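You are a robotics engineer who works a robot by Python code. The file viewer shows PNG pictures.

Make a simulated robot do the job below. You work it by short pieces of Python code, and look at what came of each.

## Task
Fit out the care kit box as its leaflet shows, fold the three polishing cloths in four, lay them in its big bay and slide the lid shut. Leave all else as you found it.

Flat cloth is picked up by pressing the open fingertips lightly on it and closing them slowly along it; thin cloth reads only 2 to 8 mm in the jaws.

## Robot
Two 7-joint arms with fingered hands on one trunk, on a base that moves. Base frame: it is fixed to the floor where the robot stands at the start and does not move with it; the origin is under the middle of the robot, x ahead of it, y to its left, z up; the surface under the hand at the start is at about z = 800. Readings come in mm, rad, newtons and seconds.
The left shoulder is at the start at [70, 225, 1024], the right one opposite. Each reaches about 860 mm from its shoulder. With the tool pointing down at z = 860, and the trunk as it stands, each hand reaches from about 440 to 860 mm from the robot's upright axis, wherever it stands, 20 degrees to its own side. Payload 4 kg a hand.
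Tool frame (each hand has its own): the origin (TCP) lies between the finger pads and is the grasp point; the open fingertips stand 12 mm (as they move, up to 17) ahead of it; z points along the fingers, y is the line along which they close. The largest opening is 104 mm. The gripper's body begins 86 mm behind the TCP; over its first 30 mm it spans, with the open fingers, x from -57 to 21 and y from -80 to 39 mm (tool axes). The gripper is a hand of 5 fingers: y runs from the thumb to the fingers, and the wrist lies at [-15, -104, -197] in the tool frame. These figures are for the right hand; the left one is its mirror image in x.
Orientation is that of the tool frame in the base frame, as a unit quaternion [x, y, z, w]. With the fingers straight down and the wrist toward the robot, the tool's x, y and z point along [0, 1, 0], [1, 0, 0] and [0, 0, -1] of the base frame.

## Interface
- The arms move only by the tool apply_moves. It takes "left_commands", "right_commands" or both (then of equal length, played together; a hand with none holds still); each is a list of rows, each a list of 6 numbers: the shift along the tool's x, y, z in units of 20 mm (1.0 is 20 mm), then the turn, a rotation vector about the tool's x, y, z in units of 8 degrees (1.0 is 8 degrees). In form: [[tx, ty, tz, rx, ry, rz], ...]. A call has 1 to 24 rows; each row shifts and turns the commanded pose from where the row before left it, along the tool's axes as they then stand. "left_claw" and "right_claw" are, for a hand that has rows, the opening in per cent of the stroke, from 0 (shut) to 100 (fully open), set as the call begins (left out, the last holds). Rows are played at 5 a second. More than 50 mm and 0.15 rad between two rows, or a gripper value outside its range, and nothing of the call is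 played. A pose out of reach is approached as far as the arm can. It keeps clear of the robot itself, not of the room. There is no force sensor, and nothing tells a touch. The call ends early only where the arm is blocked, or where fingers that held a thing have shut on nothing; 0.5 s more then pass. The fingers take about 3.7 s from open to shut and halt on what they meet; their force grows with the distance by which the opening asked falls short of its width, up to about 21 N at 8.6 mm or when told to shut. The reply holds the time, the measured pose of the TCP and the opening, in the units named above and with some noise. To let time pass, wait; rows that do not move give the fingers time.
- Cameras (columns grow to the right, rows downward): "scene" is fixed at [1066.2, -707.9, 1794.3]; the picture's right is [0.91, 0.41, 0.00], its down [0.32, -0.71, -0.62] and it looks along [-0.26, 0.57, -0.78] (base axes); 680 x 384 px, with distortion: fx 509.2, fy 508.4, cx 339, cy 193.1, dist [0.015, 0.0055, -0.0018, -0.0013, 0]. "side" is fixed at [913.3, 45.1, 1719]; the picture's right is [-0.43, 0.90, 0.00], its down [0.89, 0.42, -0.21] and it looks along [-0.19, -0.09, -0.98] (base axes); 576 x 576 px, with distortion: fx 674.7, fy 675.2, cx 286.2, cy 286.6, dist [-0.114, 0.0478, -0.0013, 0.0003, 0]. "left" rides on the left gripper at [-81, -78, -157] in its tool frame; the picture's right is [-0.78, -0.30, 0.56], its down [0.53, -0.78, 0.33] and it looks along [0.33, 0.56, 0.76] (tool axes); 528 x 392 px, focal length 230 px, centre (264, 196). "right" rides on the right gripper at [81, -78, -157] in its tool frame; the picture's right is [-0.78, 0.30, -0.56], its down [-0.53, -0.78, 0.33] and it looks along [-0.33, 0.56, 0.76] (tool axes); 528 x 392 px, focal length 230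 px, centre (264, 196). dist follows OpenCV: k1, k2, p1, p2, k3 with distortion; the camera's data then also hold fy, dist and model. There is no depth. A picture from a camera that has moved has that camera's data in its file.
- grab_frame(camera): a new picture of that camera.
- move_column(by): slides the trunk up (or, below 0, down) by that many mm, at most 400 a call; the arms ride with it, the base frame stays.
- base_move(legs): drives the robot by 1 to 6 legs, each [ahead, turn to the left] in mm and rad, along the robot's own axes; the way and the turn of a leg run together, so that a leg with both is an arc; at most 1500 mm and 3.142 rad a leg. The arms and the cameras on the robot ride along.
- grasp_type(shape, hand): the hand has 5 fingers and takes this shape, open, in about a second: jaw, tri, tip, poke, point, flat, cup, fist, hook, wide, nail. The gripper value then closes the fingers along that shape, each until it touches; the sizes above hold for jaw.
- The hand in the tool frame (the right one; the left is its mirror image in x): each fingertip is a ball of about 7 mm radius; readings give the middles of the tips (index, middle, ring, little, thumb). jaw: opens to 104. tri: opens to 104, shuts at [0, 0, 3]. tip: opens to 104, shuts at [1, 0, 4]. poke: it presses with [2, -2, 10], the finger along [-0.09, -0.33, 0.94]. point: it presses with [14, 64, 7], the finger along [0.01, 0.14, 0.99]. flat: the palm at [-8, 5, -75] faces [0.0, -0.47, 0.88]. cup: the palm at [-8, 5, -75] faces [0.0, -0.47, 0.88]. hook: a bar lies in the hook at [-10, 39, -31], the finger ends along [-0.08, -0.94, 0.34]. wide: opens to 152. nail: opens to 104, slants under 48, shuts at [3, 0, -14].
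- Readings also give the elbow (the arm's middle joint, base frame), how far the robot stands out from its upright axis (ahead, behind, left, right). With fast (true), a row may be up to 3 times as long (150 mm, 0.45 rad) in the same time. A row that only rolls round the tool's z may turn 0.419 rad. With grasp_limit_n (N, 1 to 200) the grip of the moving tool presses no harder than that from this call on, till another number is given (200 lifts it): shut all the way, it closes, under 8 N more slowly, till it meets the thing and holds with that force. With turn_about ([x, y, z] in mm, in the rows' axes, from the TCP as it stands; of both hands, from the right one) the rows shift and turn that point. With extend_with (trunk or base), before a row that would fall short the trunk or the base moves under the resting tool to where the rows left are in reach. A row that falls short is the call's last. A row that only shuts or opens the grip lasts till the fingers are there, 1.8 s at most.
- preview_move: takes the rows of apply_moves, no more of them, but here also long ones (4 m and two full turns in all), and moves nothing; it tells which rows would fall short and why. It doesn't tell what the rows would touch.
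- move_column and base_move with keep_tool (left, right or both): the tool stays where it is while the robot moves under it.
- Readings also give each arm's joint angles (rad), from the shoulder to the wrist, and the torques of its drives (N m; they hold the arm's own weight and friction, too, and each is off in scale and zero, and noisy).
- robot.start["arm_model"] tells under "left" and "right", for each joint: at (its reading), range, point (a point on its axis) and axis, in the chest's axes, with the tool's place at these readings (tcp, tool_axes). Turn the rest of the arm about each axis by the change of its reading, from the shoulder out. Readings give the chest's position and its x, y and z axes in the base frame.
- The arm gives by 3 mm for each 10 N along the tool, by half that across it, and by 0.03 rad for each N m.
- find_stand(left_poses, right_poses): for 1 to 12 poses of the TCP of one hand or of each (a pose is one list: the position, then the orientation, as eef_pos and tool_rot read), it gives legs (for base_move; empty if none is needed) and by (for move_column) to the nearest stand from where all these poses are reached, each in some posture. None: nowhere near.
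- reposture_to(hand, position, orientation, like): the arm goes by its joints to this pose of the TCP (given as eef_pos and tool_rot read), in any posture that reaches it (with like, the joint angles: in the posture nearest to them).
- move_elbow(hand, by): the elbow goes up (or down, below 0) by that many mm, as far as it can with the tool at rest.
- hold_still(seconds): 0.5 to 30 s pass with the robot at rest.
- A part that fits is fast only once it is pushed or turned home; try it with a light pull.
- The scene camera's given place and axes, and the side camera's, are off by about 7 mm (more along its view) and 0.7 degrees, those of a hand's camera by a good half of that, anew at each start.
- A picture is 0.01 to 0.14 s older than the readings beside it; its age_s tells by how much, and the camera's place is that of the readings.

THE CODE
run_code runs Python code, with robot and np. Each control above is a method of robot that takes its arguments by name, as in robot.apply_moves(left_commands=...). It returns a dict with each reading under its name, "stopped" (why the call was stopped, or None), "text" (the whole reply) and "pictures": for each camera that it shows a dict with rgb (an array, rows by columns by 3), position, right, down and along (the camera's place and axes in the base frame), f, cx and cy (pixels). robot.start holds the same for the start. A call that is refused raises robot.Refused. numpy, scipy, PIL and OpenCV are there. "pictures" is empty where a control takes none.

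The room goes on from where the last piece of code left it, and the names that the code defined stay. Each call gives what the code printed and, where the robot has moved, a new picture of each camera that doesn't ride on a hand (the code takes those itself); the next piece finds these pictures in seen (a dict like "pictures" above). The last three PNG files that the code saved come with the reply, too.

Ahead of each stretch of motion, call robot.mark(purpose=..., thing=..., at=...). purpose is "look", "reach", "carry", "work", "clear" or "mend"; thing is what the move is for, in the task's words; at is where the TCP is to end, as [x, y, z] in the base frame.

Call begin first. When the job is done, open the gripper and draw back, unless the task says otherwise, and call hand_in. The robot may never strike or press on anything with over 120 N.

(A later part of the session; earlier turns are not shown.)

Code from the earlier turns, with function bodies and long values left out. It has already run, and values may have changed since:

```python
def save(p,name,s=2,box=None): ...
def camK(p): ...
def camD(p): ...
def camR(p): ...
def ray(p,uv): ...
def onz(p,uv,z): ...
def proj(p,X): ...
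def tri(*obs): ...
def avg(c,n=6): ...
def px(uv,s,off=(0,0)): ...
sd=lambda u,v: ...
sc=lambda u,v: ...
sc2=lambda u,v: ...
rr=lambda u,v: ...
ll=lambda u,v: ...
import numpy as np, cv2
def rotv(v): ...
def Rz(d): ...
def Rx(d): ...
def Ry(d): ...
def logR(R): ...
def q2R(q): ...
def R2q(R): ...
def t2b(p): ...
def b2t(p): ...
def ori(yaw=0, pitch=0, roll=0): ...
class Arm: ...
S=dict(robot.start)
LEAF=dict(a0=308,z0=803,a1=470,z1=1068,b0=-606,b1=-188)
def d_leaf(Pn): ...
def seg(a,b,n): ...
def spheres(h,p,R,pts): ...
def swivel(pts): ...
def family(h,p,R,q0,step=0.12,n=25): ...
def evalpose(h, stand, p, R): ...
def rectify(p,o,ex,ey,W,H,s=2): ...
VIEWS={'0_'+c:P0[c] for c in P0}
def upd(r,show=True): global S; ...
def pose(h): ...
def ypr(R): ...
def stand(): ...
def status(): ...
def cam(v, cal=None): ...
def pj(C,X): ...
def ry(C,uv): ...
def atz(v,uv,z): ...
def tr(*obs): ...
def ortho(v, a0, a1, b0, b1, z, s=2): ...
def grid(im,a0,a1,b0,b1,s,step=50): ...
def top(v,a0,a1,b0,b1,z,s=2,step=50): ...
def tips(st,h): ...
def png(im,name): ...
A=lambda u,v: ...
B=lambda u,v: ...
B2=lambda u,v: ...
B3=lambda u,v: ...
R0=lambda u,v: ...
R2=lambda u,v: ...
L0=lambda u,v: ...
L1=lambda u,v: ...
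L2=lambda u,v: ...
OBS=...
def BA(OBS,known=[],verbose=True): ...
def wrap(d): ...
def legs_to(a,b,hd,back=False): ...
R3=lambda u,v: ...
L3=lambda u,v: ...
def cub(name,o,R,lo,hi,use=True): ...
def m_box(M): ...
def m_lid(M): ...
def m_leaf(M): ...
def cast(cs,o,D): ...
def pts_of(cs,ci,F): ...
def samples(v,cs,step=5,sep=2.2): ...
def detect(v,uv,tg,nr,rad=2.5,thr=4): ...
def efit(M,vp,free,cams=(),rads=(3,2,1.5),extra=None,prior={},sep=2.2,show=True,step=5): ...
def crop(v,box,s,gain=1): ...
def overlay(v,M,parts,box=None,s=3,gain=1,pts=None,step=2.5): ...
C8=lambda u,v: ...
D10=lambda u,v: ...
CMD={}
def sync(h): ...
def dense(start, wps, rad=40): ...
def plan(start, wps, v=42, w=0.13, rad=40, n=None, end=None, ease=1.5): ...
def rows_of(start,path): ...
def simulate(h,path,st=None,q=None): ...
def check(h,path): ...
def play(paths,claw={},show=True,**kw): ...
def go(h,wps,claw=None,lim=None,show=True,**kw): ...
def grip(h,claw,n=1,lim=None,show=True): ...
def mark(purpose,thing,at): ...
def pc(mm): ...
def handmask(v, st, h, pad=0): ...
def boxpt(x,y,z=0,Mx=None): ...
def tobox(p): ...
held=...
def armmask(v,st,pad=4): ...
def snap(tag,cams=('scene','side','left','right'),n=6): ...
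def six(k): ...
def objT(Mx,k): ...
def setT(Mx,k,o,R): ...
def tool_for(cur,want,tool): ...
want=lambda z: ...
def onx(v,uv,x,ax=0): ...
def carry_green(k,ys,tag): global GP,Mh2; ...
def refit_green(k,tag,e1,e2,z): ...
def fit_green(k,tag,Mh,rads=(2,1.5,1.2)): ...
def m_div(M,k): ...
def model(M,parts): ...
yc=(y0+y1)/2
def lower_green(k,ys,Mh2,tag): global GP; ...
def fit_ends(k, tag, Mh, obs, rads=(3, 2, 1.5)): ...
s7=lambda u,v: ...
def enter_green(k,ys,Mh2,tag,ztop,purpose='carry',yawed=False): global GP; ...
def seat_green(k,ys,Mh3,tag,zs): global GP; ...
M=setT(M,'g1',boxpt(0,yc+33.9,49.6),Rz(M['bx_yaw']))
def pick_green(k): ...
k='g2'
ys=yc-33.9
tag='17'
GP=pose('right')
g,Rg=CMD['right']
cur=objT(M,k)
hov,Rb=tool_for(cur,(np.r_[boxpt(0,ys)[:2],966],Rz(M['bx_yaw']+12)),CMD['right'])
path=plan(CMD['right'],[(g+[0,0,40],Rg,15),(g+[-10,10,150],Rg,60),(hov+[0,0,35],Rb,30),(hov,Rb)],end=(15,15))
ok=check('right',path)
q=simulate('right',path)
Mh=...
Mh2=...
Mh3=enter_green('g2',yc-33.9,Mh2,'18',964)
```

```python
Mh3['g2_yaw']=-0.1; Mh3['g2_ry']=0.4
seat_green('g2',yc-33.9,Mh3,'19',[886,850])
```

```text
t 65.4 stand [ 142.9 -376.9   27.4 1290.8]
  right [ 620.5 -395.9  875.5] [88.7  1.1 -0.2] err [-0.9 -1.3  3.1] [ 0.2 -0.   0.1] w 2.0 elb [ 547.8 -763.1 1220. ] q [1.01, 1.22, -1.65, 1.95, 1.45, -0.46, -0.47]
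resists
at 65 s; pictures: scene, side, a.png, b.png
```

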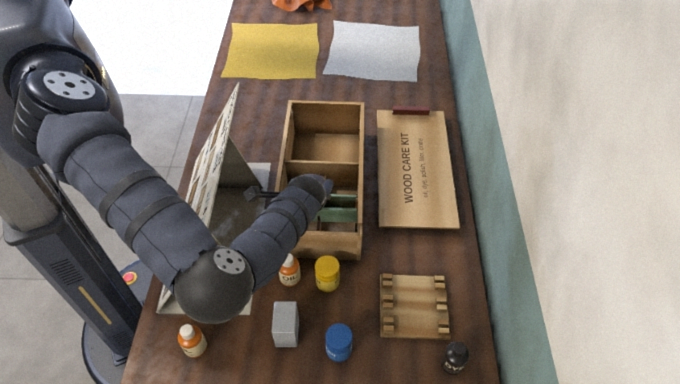

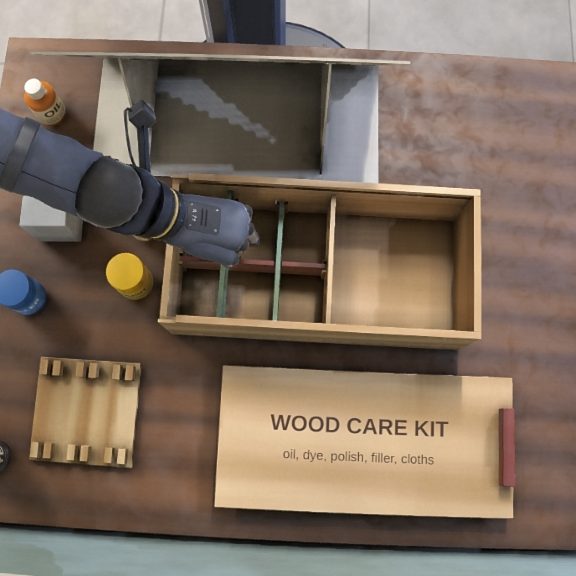

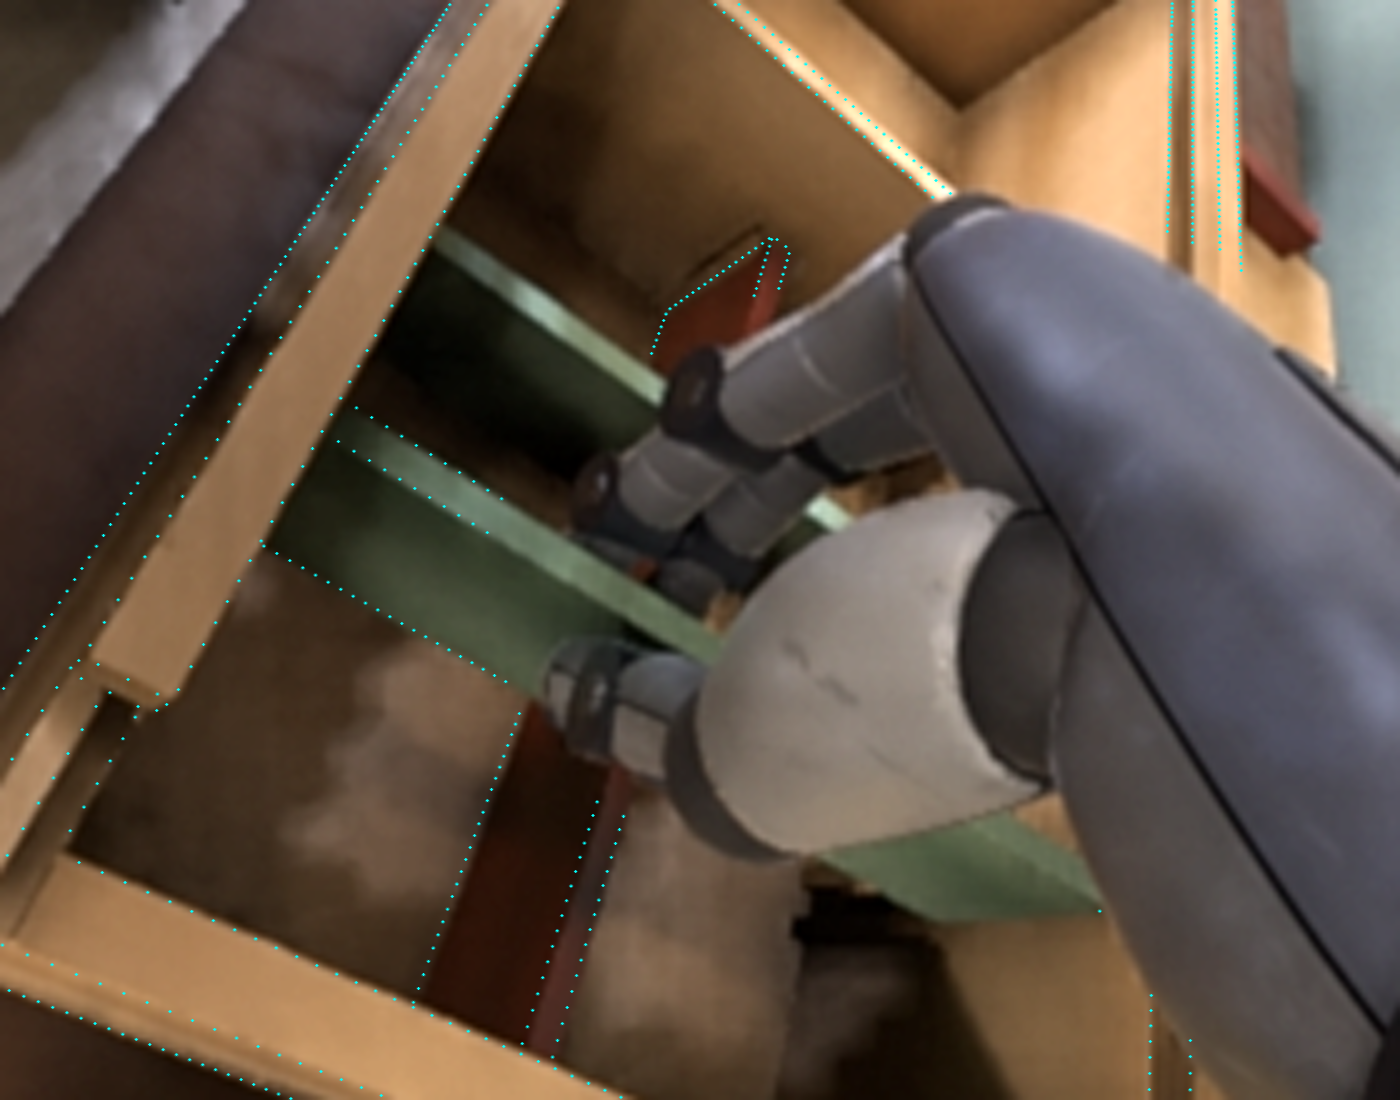

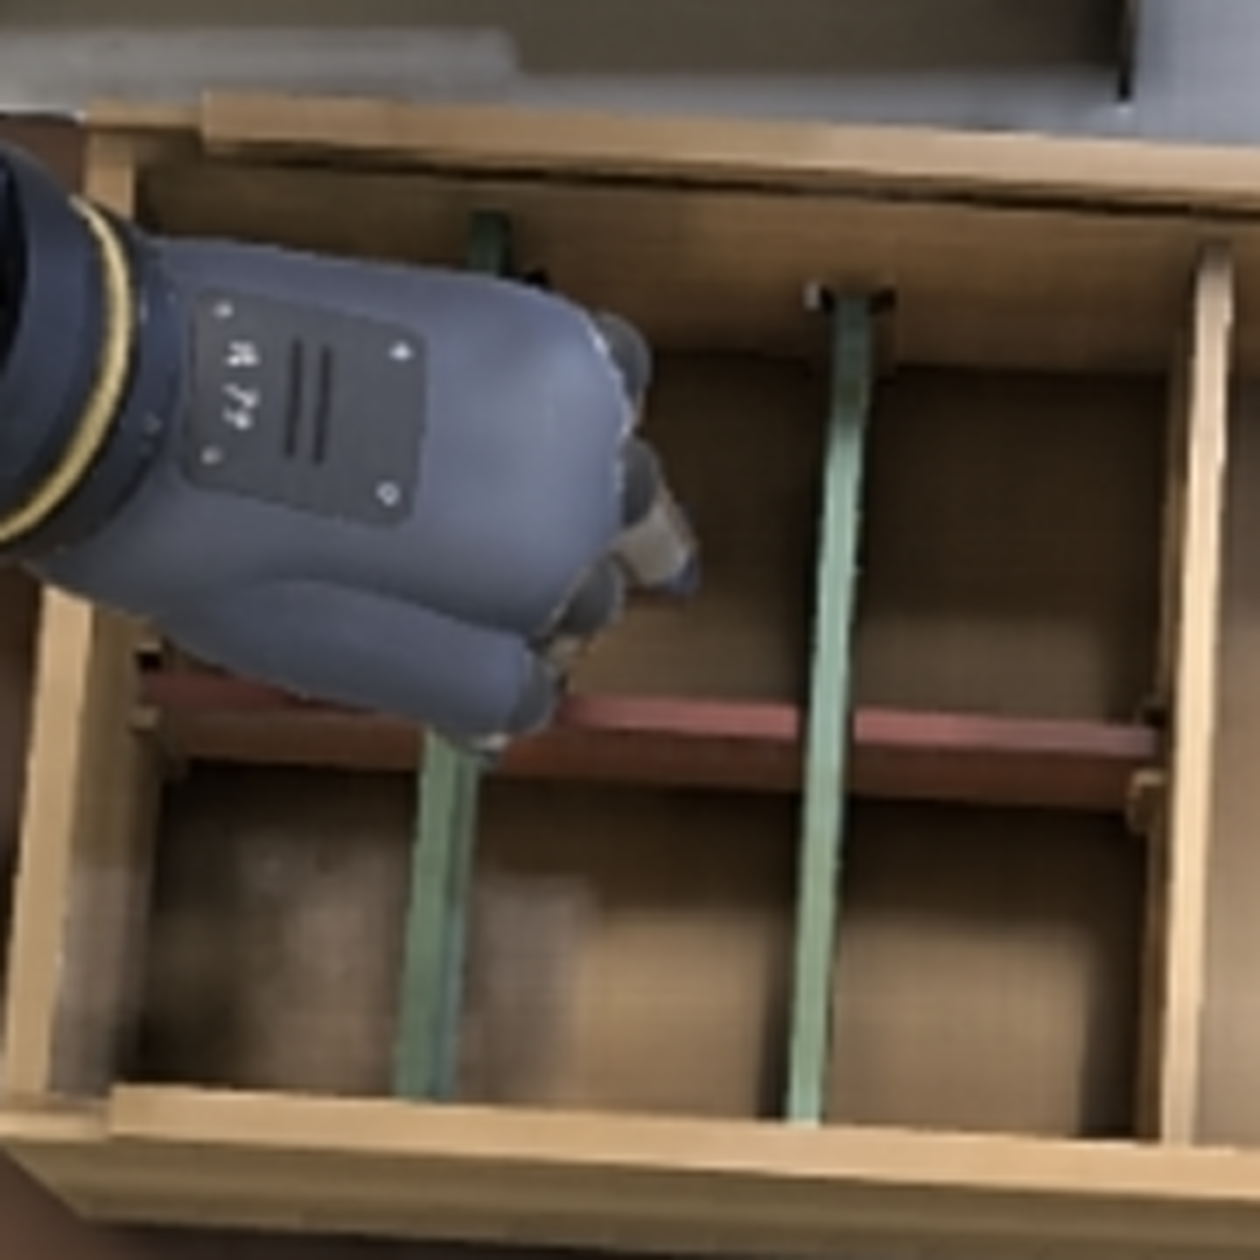

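```python
Mh=held('g2',GP,Mh3); tag='19'; armmask(tag+'_side',S,pad=-1); armmask(tag+'_scene',S,pad=0)
print([round(float(Mh[x]),2) for x in six('g2')])
Mh4=efit(Mh,{tag+'_'+c:['box','red','g1','g2'] for c in['scene','side','right']},six('g2')[1:]+['bx_a','bx_b','bx_yaw'],rads=(2,1.5),step=2.5)
o,R=objT(Mh4,'g2'); print([tobox(o+R@[s*86.5,0,-44.8]) for s in(-1,0,1)],yc-33.9)
Mg=efit(M,{v:['box','red','g1'] for v in['16_side','16_scene','17_side','17_right','17_scene']},six('g1')[1:]+['red_b','red_a'],rads=(1.5,),step=2.5)
print(tobox(objT(Mg,'g1')[0]),tobox(objT(Mg,'red')[0]))
png(overlay('19_right',Mh4,['box','red','g2'],(270,250,380,320),12,gain=2.0),'a.png')
png(grid(ortho('17_side',550,745,-440,-300,850,7),550,745,-440,-300,7,10),'b.png')
png(overlay('19_side',Mh4,['box','red','g2'],(190,180,270,330),9,gain=1.3),'c.png')
```

```text
[644.26, -397.78, 888.55, -0.58, -0.18, 0.23]
g2_b -397.93(0.13), g2_z 889.00(0.27), g2_yaw -1.20(0.14), g2_ry -1.89(0.31), g2_rx -0.03(0.20), bx_a 646.72(0.02), bx_b -272.74(0.02), bx_yaw -0.77(0.01)
{'19_scene': (691, 0.12), '19_side': (1389, 0.25), '19_right': (1175, 0.25)}
[array([ -85.5, -124.5,   40.5]), array([   0.9, -125.2,   43.3]), array([  87.4, -125.8,   46.2])] -124.45793356193883
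g1_b -328.96(0.07), g1_z 850.39(0.49), g1_yaw -0.77(0.08), g1_ry 0.39(0.45), g1_rx -0.19(0.85), red_b -363.35(0.24), red_a 645.73(0.04)
{'16_side': (1392, 0.12), '16_scene': (847, 0.12), '17_side': (1317, 0.12), '17_right': (848, 0.25), '17_scene': (621, 0.12)}
[ -0.  -56.1  49.5] [  0.5 -90.5  49.6]
at 65 s; pictures: a.png, b.png, c.png
```

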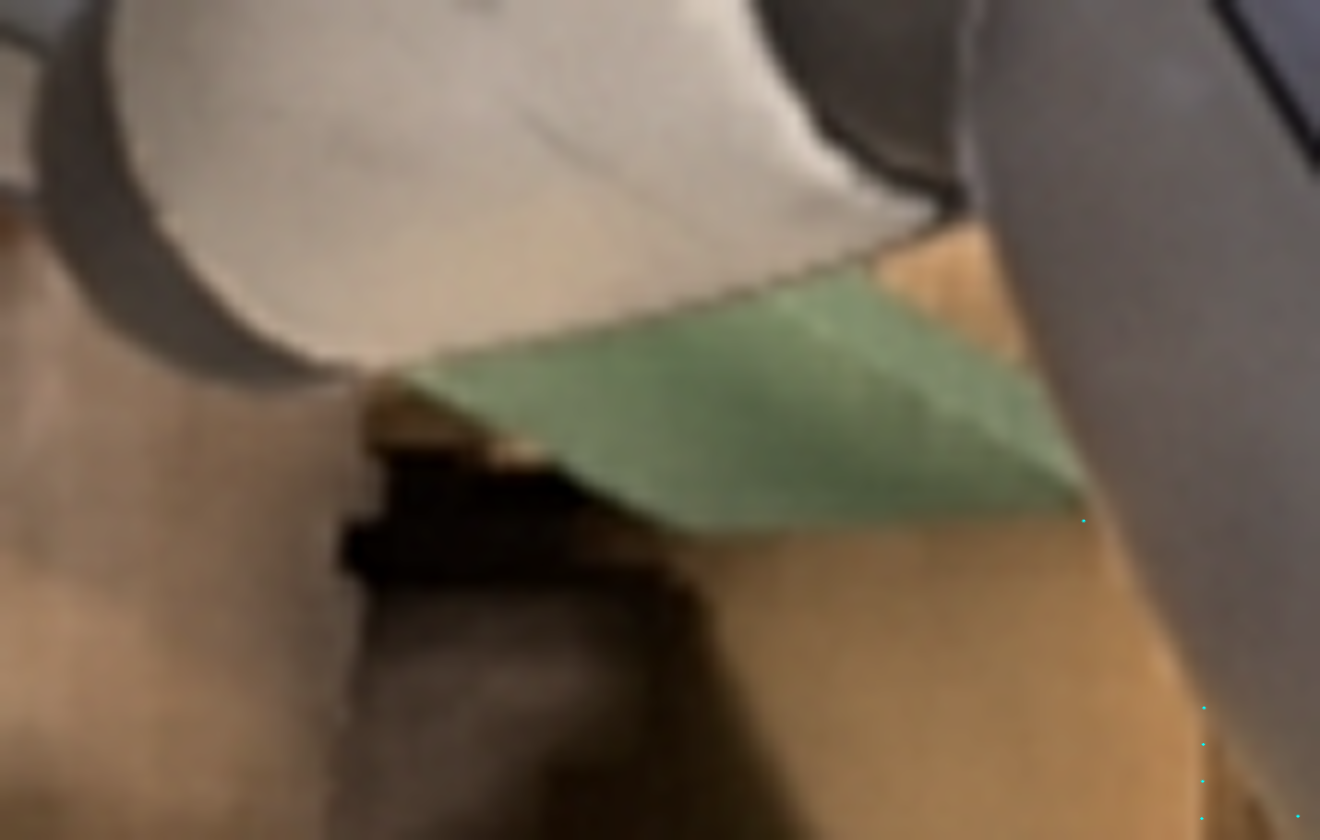

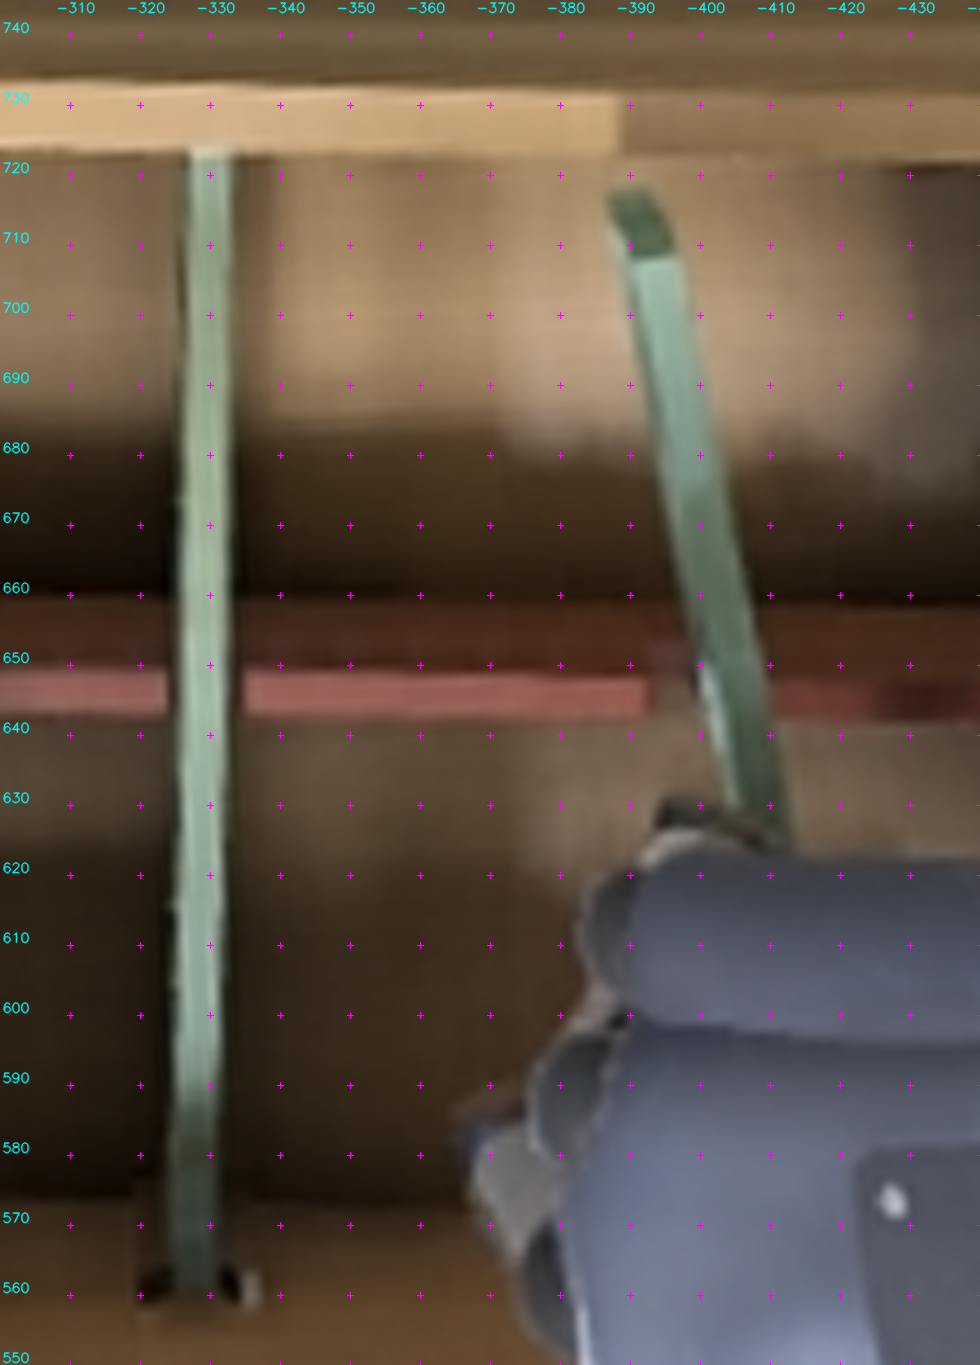

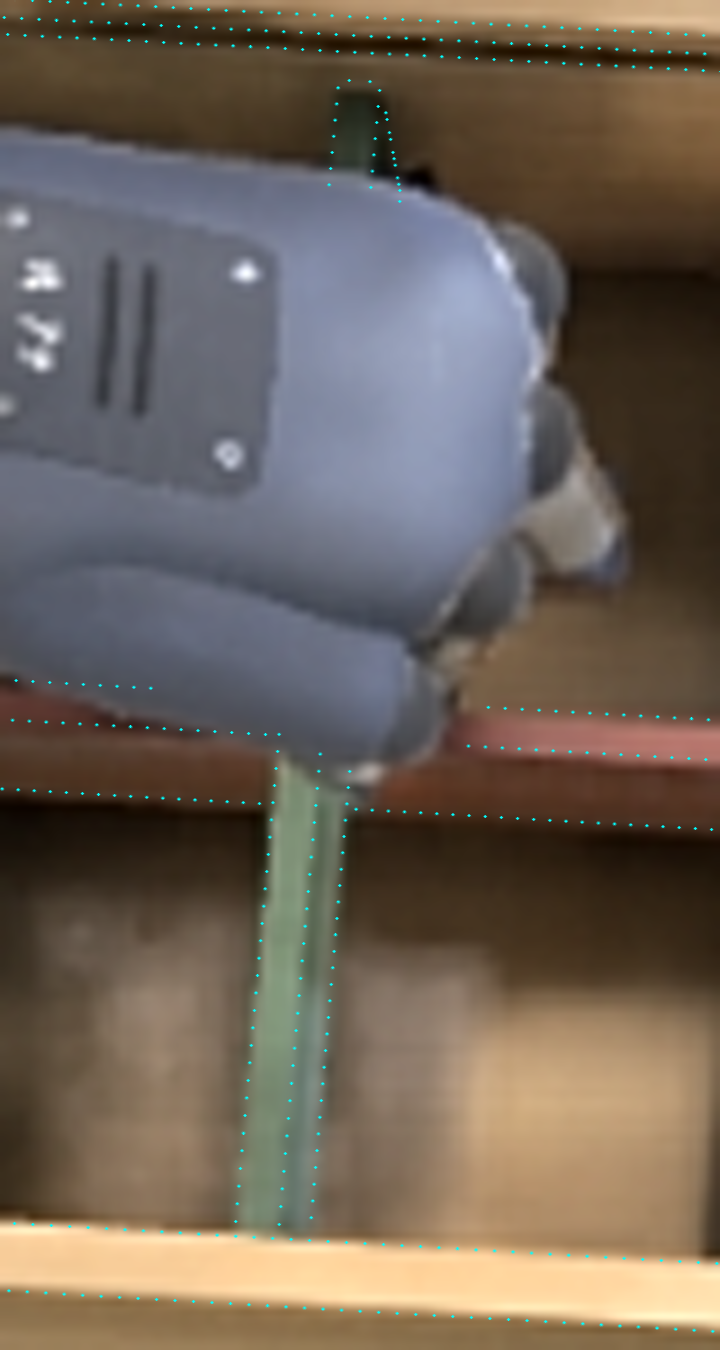

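```python
Mh4['g2_ry']=-1.3; Mh4['g2_a']=644.6
cur=objT(Mh4,'g2'); Tm=pose('right'); GP=Tm; bias=np.array([-0.3,-0.8,0.5]); ys=yc-33.7
want=lambda z:(np.r_[boxpt(0,ys)[:2],z],Rz(M['bx_yaw']))
def cmdfor(z):
    p,R=tool_for(cur,want(z),Tm); return p-bias,R
print(CMD['right'][0],ypr(CMD['right'][1]),cmdfor(891)[0],ypr(cmdfor(891)[1]))
mark('mend','green divider',cmdfor(878)[0])
play({'right':[cmdfor(891),cmdfor(890),cmdfor(886),cmdfor(882),cmdfor(879)]})
if pose('right')[0][2]-CMD['right'][0][2]<2.2:
    mark('carry','green divider',cmdfor(849.5)[0])
    go('right',[cmdfor(849.5)],v=7)
snap('20',('scene','side','right')); Mh=held('g2',GP,Mh4)
png(overlay('20_right',Mh,['box','red','g1','g2'],(140,110,420,330),5,gain=1.8),'a.png')
png(overlay('20_side',Mh,[],(160,160,340,340),6),'b.png')
```

```text
[ 621.4 -394.6  872.4] [88.6  0.9 -0.2] [ 620.7 -394.4  877.6] [89.1  1.2  1.1]
t 66.9 stand [ 144.3 -376.6   27.4 1290.7]
  right [ 621.  -395.4  866.5] [89.2  1.   0.9] err [ 0.3 -1.1  0.9] [-0.2 -0.2  0.1] w 0.9 elb [ 551. -758. 1218.] q [1.03, 1.2, -1.69, 1.91, 1.52, -0.45, -0.53]
t 68.5 stand [ 143.9 -376.9   27.4 1290.8]
  right [ 620.9 -394.8  838.2] [89.1  1.2  0.7] err [ 0.2 -0.5  2.1] [ 0.  -0.4 -0. ] w 0.7 elb [ 554.9 -748.7 1205. ] q [0.98, 1.16, -1.7, 1.84, 1.52, -0.39, -0.57]
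at 68 s; pictures: scene, side, a.png, b.png
```

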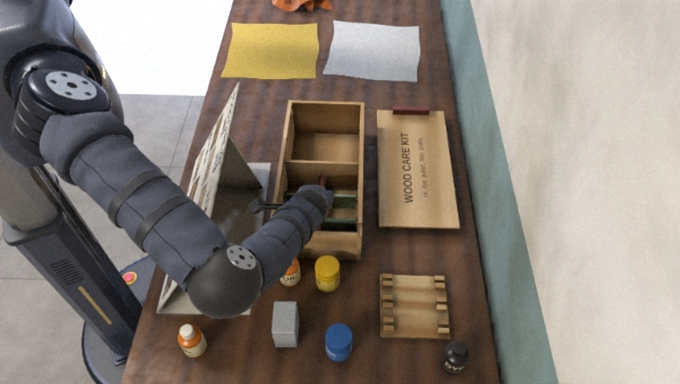

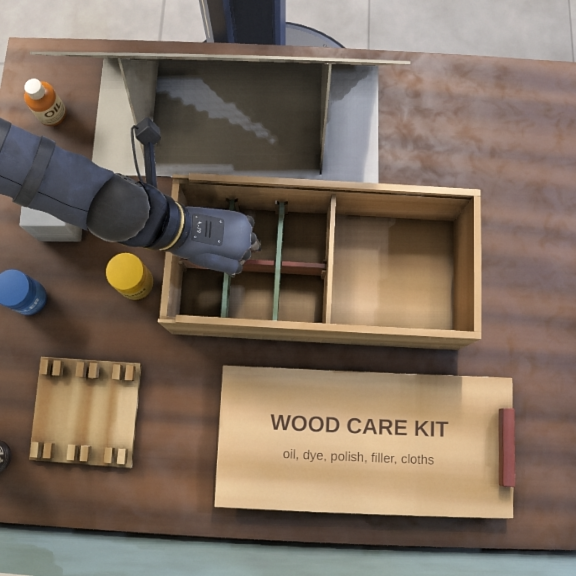

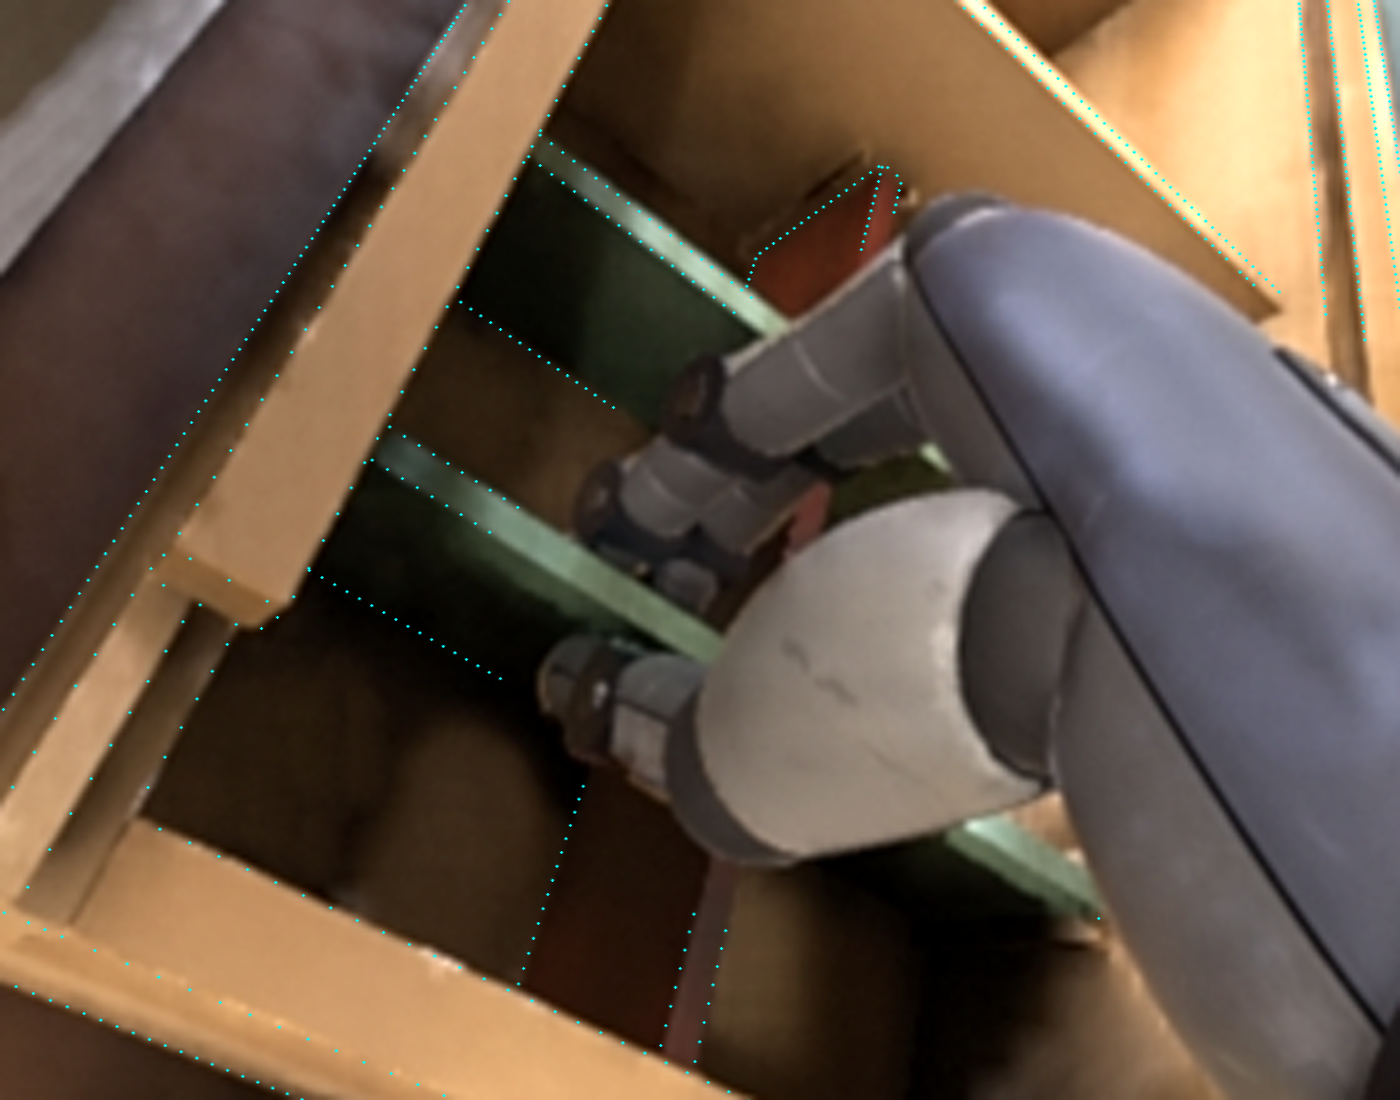

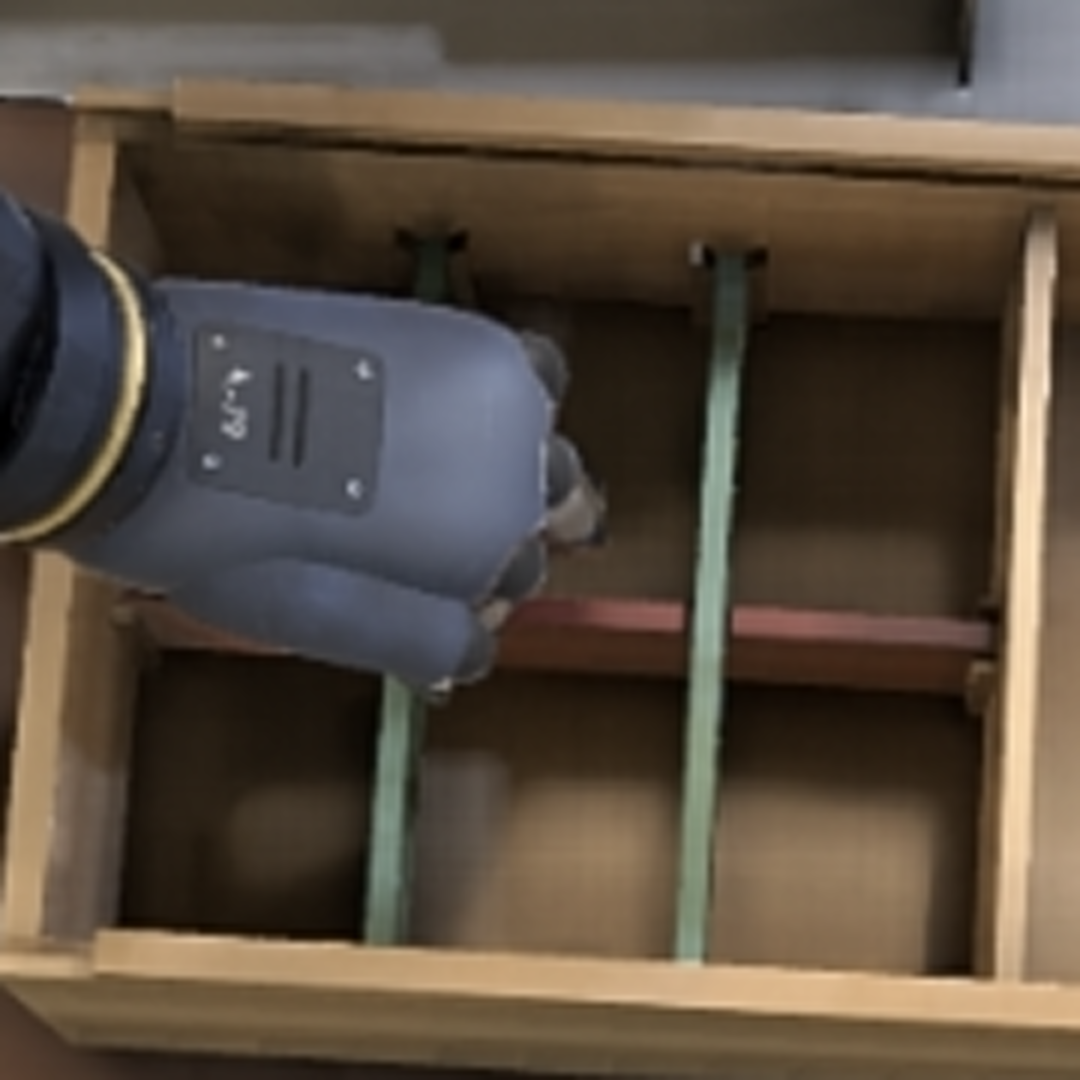

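```python
for k in ['bx_a','bx_b','bx_yaw']: M[k]=Mh4[k]
M=setT(M,'g2',boxpt(0,yc-33.9,49.6),Rz(M['bx_yaw']))
IT={}
for k in ['oil1','oil2','yellow','blue']:
    IT[k],e=tr(*OBS[k]); print(k,IT[k],e)
IT['dye'],e=tr(D10(1045,930),('2_left',px((248,95),10,(270,85))),('16_right',px((824,836),2.2))); print('dye',IT['dye'],e)
def ring(c,r,z=None,n=36):
    t=np.linspace(0,2*np.pi,n,endpoint=False); return np.c_[c[0]+r*np.cos(t),c[1]+r*np.sin(t),np.full(n,c[2] if z is None else z)]
def dots(v,X,c,half=40,s=6,gain=1.2):
    u=pj(cam(v),c)[0]; H,W=VIEWS[v]['rgb'].shape[:2]; x0=int(np.clip(u[0]-half,0,W-2*half)); y0_=int(np.clip(u[1]-half,0,H-2*half)); box=np.array([x0,y0_,x0+2*half,y0_+2*half])
    im=crop(v,box,s,gain).copy()
    for q in pj(cam(v),X): cv2.circle(im,tuple(int(round(x*16)) for x in (q-box[:2]+.5)*s-.5),16,(255,0,255),-1,cv2.LINE_AA,4)
    return im
def rings(k):
    c=IT[k]
    if k in('yellow','blue'): return np.vstack([ring(c,24),ring(c,24,c[2]-14),ring(c,24,801)])
    return np.vstack([ring(c,11),ring(c,11,c[2]-14),ring(c,21,c[2]-26),ring(c,21,801)])
mid=lambda k:np.r_[IT[k][:2],843]
png(np.vstack([np.hstack([dots('1_side',rings(k),mid(k),35,5) for k in['oil1','oil2','yellow','blue']]),np.hstack([dots('1_scene',rings(k),mid(k),25,7) for k in['oil1','oil2','yellow','dye']]),np.hstack([dots(v,rings(k),mid(k),70,2.5,1.6) for v,k in[('5_right','oil1'),('2_right','oil2'),('9_right','yellow'),('16_right','dye')]])]),'a.png')
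```

```text
oil1 [ 588.4 -520.7  884.6] [1.1, 0.1, 1.1]
oil2 [ 415.4 -680.5  882.7] [1.1, 0.3, 1.1]
yellow [ 669.2 -529.6  868.5] [1.1, 1.1, 1.2, 2.5, 0.4]
blue [ 698.2 -679.1  867.2] [0.3, 0.5, 0.7]
dye [ 917.8 -701.4  883.5] [0.9, 0.8, 1.3]
at 68 s; pictures: a.png
```

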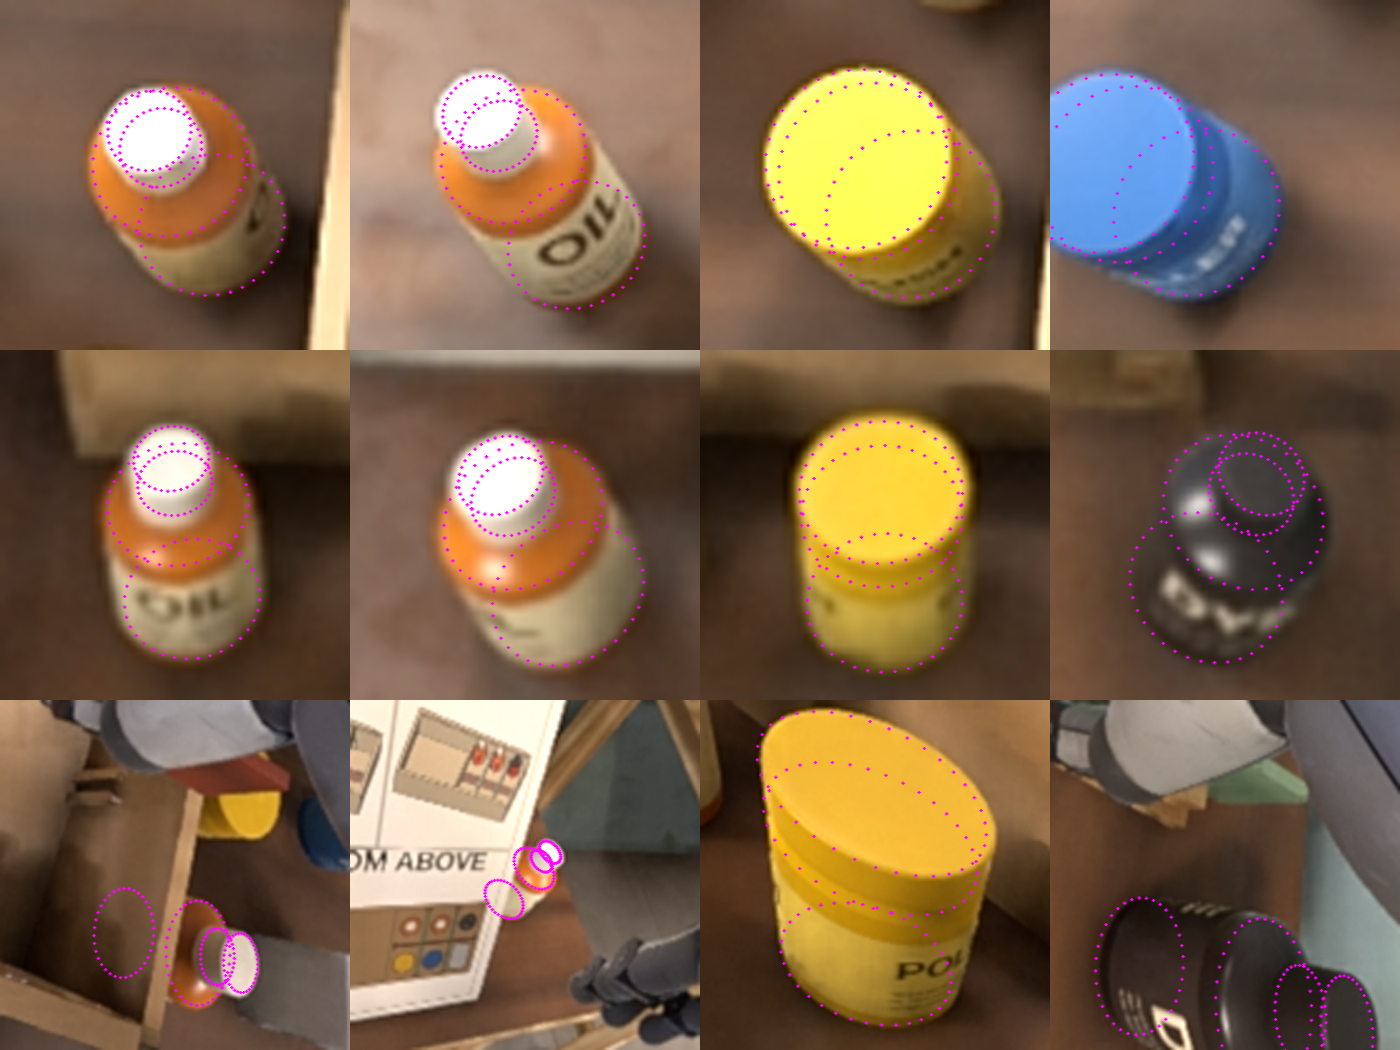

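```python
IT['oil1']=np.array([588.2,-521,883.5]); IT['oil2']=np.array([415.4,-680.8,883.5]); IT['dye']=np.array([917.8,-701.4,883.5]); IT['yellow']=np.array([669.4,-529.3,868]); IT['blue']=np.array([698.4,-679.1,868])
LEAF.update(a0=317,z0=801,a1=468,z1=1065,b0=-612,b1=-190)
def spheres(h,p,R,pts):
    sx=1 if h=='right' else -1
    C=[seg(pts[1],pts[3],8),seg(pts[3],pts[3]+(pts[5]-pts[3])*0.85,10),pts[5][None],pts[6][None],(p+R@[87*sx,-88,-172])[None],(p+R@[-17*sx,-30,-105])[None],(p+R@[0,-45,-50])[None],(p+R@[-5*sx,35,-40])[None]]
    r=np.r_[[54]*8,[46]*10,44,38,24,45,18,22]
    return np.vstack(C),r
cell=lambda x,i:boxpt(x,yc+(1-i)*67.9,M['bx_f'])
qc=simulate('right',plan(CMD['right'],[(cell(38,2)+[0,0,200],ori(30))]))
for yaw,pit,roll in [(20,0,0),(45,0,0),(60,0,0),(75,0,0),(90,0,0),(110,0,0)]:
    g=IT['oil2']-[0,0,3.5]; R=ori(yaw,pit,roll); print(yaw,pit,roll)
    path=plan((cell(38,2)+[0,0,200],ori(30)),[(np.array([640,-720,1020]),ori(yaw*.7+9),80),(g+[0,-20,120],R,60),(g,R)])
    simulate('right',path,q=qc)
```

```text
sim right rows 10 ikerr 0.000 leaflet 40 swivel 93..106 (end 93) reach 415 limit 0.24 q [1.08, 1.37, -1.37, 2.27, 0.76, -1.04, 1.06]
20 0 0
sim right rows 16 ikerr 0.177 leaflet 53 swivel 94..143 (end 136) reach 316 limit 0.02 q [1.41, 2.55, -2.55, 2.36, -0.33, -0.2, 1.17]
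45 0 0
sim right rows 16 ikerr 0.074 leaflet 40 swivel 94..146 (end 146) reach 344 limit 0.02 q [1.3, 2.4, -2.53, 2.26, 2.66, -0.08, -1.99]
60 0 0
sim right rows 16 ikerr 0.029 leaflet 31 swivel 95..143 (end 143) reach 362 limit 0.02 q [1.29, 2.35, -2.46, 2.21, 2.39, -0.26, -1.86]
75 0 0
sim right rows 16 ikerr 0.002 leaflet 25 swivel 95..134 (end 134) reach 381 limit 0.02 q [1.39, 2.36, -2.42, 2.17, 2.12, -0.52, -1.76]
90 0 0
sim right rows 16 ikerr 0.000 leaflet 21 swivel 95..132 (end 132) reach 398 limit 0.09 q [1.39, 2.28, -2.38, 2.14, 2.08, -0.66, -1.87]
110 0 0
sim right rows 17 ikerr 0.000 leaflet 17 swivel 95..135 (end 135) reach 418 limit 0.22 q [1.29, 2.12, -2.29, 2.11, 2.08, -0.75, -2.05]
at 68 s; pictures: none, as the robot has not moved
```

```python
p,R=CMD['right']
mark('clear','green divider',np.r_[p[:2],960])
grip('right',pc(20),show=False)
g=IT['oil1']-[0,0,3.5]; Rg=ori(100); g=g-Rg@[0,0.5,0]-bias
path=plan(CMD['right'],[(np.r_[p[:2],965],R,35),(np.r_[g[:2],965],Rg,50),(g+[0,0,22],Rg,1),(g,Rg)],end=(20,11))
ok=check('right',path); print(np.array([x[0] for x in path]))
if ok:
    mark('reach','oil bottle',g)
    play({'right':path[:3]},show=False); play({'right':path[3:]},{'right':pc(36)})
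    snap('21',('side','right'))
    png(overlay('21_right',M,[],s=2.2,gain=1.4,pts=ring(IT['oil1'],11)),'a.png')
```

```text
sim right rows 12 ikerr 0.000 leaflet 27 swivel 99..116 (end 116) reach 413 limit 0.38 q [1.01, 1.52, -1.74, 1.98, 2.02, -0.55, -1.32]
preview: every row is in reach
[[ 620.7 -394.4  848.7]
 [ 620.7 -394.4  884.3]
 [ 620.7 -394.4  924.1]
 [ 617.5 -407.1  959.7]
 [ 607.9 -444.8  965. ]
 [ 598.1 -483.4  964.5]
 [ 589.5 -517.1  948.2]
 [ 588.6 -520.7  919.5]
 [ 588.6 -520.7  902.8]
 [ 588.6 -520.7  892.1]
 [ 588.6 -520.7  882.8]
 [ 588.6 -520.7  879.5]]
t 73.5 stand [ 144.3 -376.8   27.4 1290.7]
  right [ 588.3 -522.   879.9] [100.1  -0.    0.3] err [-0.3 -1.4  0.4] [-0.1  0.2  0.1] w 35.0 elb [ 484.4 -824.4 1269. ] q [0.94, 1.53, -1.66, 1.98, 2.02, -0.56, -1.32]
at 74 s; pictures: scene, side, a.png
```

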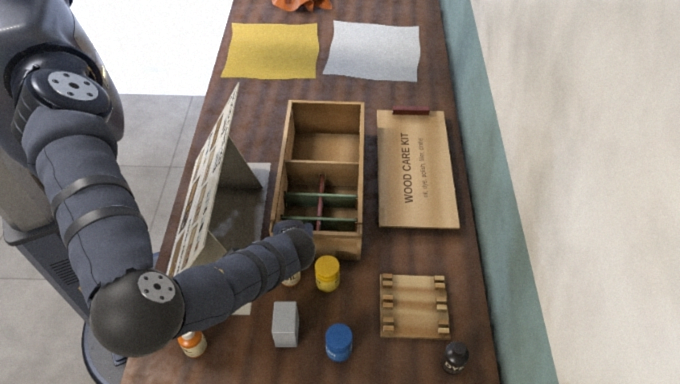

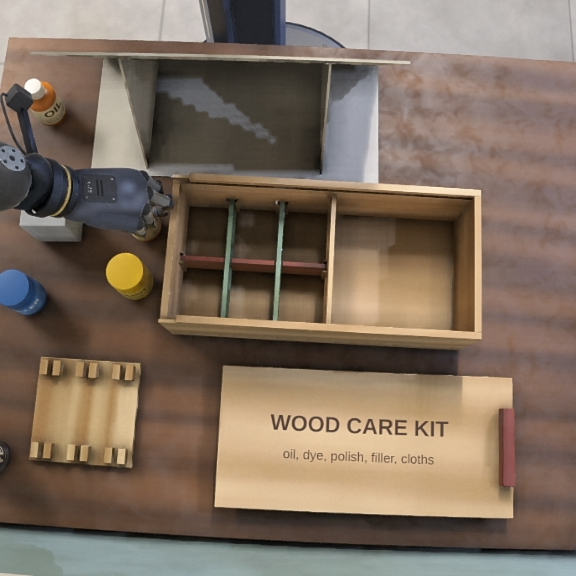

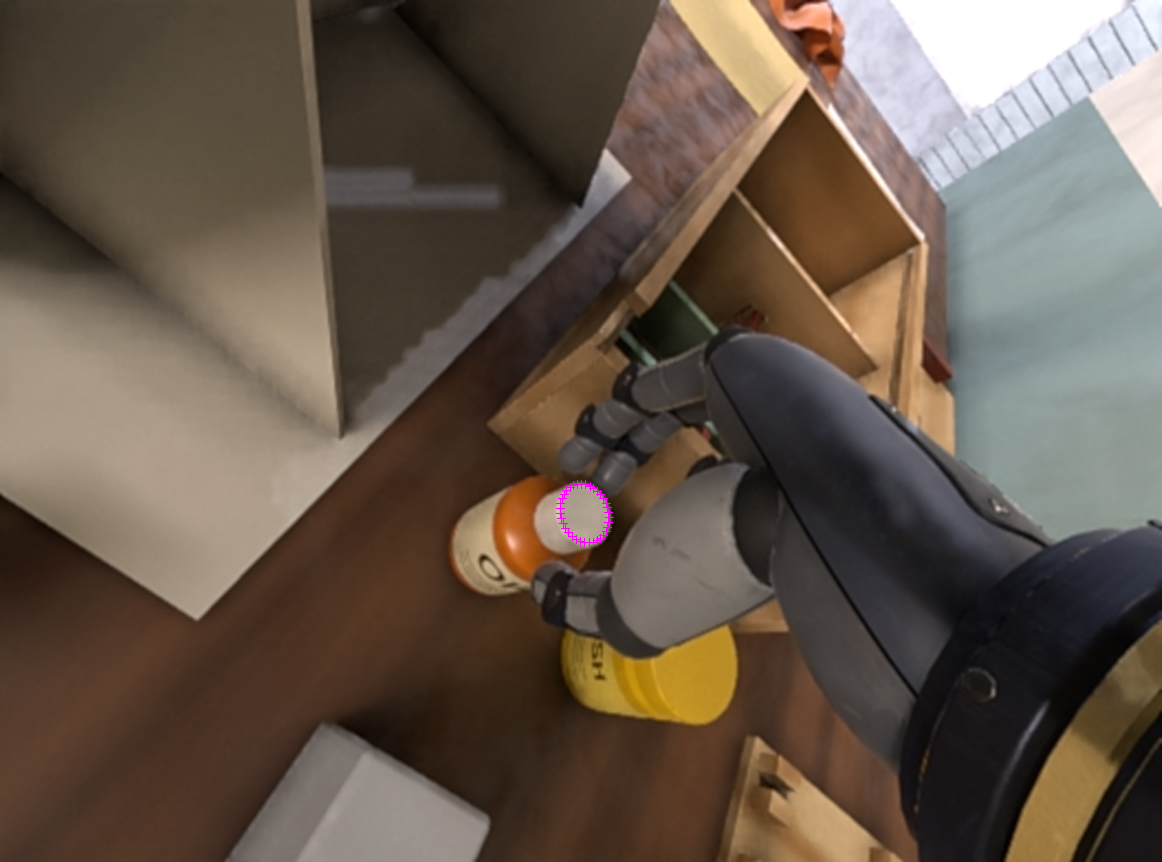

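```python
def lift_over(k,thing,dest,Rd,tag,lim=12,zc=1012,zh=965,via=[],rad=35):
    global GP,REL
    grip('right',0,n=1,lim=lim,show=False); print('w',S['right_grip_width'],S['right_fingertips'])
    GP=pose('right'); g,Rg=CMD['right']
    o=IT[k].copy(); REL=GP[1].T@(o-GP[0])          # top centre of the thing in the tool frame
    H=o[2]-M['zt']; top_=dest+[0,0,H]; fin=top_-Rd@REL-bias
    hov=np.r_[fin[:2],zh]
    path=plan(CMD['right'],[(np.r_[g[:2],zc],Rg,rad)]+via+[(np.r_[fin[:2],zc],Rd,rad),(hov,Rd)],v=36,end=(15,15))
    ok=check('right',path); q=simulate('right',path); simulate('right',plan(path[-1],[(fin,Rd)]),q=q)
    if not ok: return None
    mark('carry',thing,fin); play({'right':path}); print(S['right_fingertips'])
    snap(tag,('side','scene','right')); p,R=pose('right'); c=p+R@REL; Ro=R@GP[1].T
    r0=24.5 if k in('yellow','blue') else 11; r1=24.5 if r0>20 else 21.5
    X=np.vstack([c+ring([0,0,0],r0)@Ro.T,c+ring([0,0,-H],r1)@Ro.T])
    png(np.hstack([dots(tag+'_right',X,c-[0,0,30],100,4,1.6),np.vstack([dots(tag+'_side',X,c-[0,0,40],50,4),dots(tag+'_scene',X,c-[0,0,40],40,5)])]),'a.png')
    return fin,Rd
FIN=lift_over('oil1','oil bottle',cell(41,1),ori(95),'22')
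print(FIN[0])
```

```text
w 15.1 [[9.7, 13.7, 4.2], [-9.2, 13.8, 2.9], [-23.5, -8.3, -60.2], [-36.5, -8.9, -67.1], [-0.5, -17.1, 3.5]]
sim right rows 12 ikerr 0.000 leaflet 27 swivel 90..115 (end 91) reach 429 limit 0.35 q [1.14, 1.14, -1.42, 1.8, 1.74, -0.83, -0.69]
preview: every row is in reach
sim right rows 12 ikerr 0.000 leaflet 27 swivel 90..115 (end 91) reach 429 limit 0.35 q [1.14, 1.14, -1.42, 1.8, 1.74, -0.83, -0.69]
sim right rows 4 ikerr 0.000 leaflet 116 swivel 92..95 (end 95) reach 459 limit 0.72 q [1.01, 1.06, -1.47, 1.67, 1.73, -0.69, -0.82]
t 78.0 stand [ 144.4 -376.5   27.4 1290.5]
  right [ 687.6 -365.2  965.5] [95.2 -0.  -0.1] err [ 0.4 -1.   0.5] [-0.  -0.1  0.2] w 14.1 elb [ 572.9 -736.7 1236. ] q [1.2, 1.14, -1.5, 1.81, 1.77, -0.81, -0.7]
[[9.7, 13.7, 4.2], [-9.0, 13.8, 3.3], [-24.9, -4.8, -65.6], [-38.2, -6.4, -71.0], [-0.5, -17.1, 3.5]]
[ 687.2 -364.2  883.8]
at 78 s; pictures: scene, side, a.png
```

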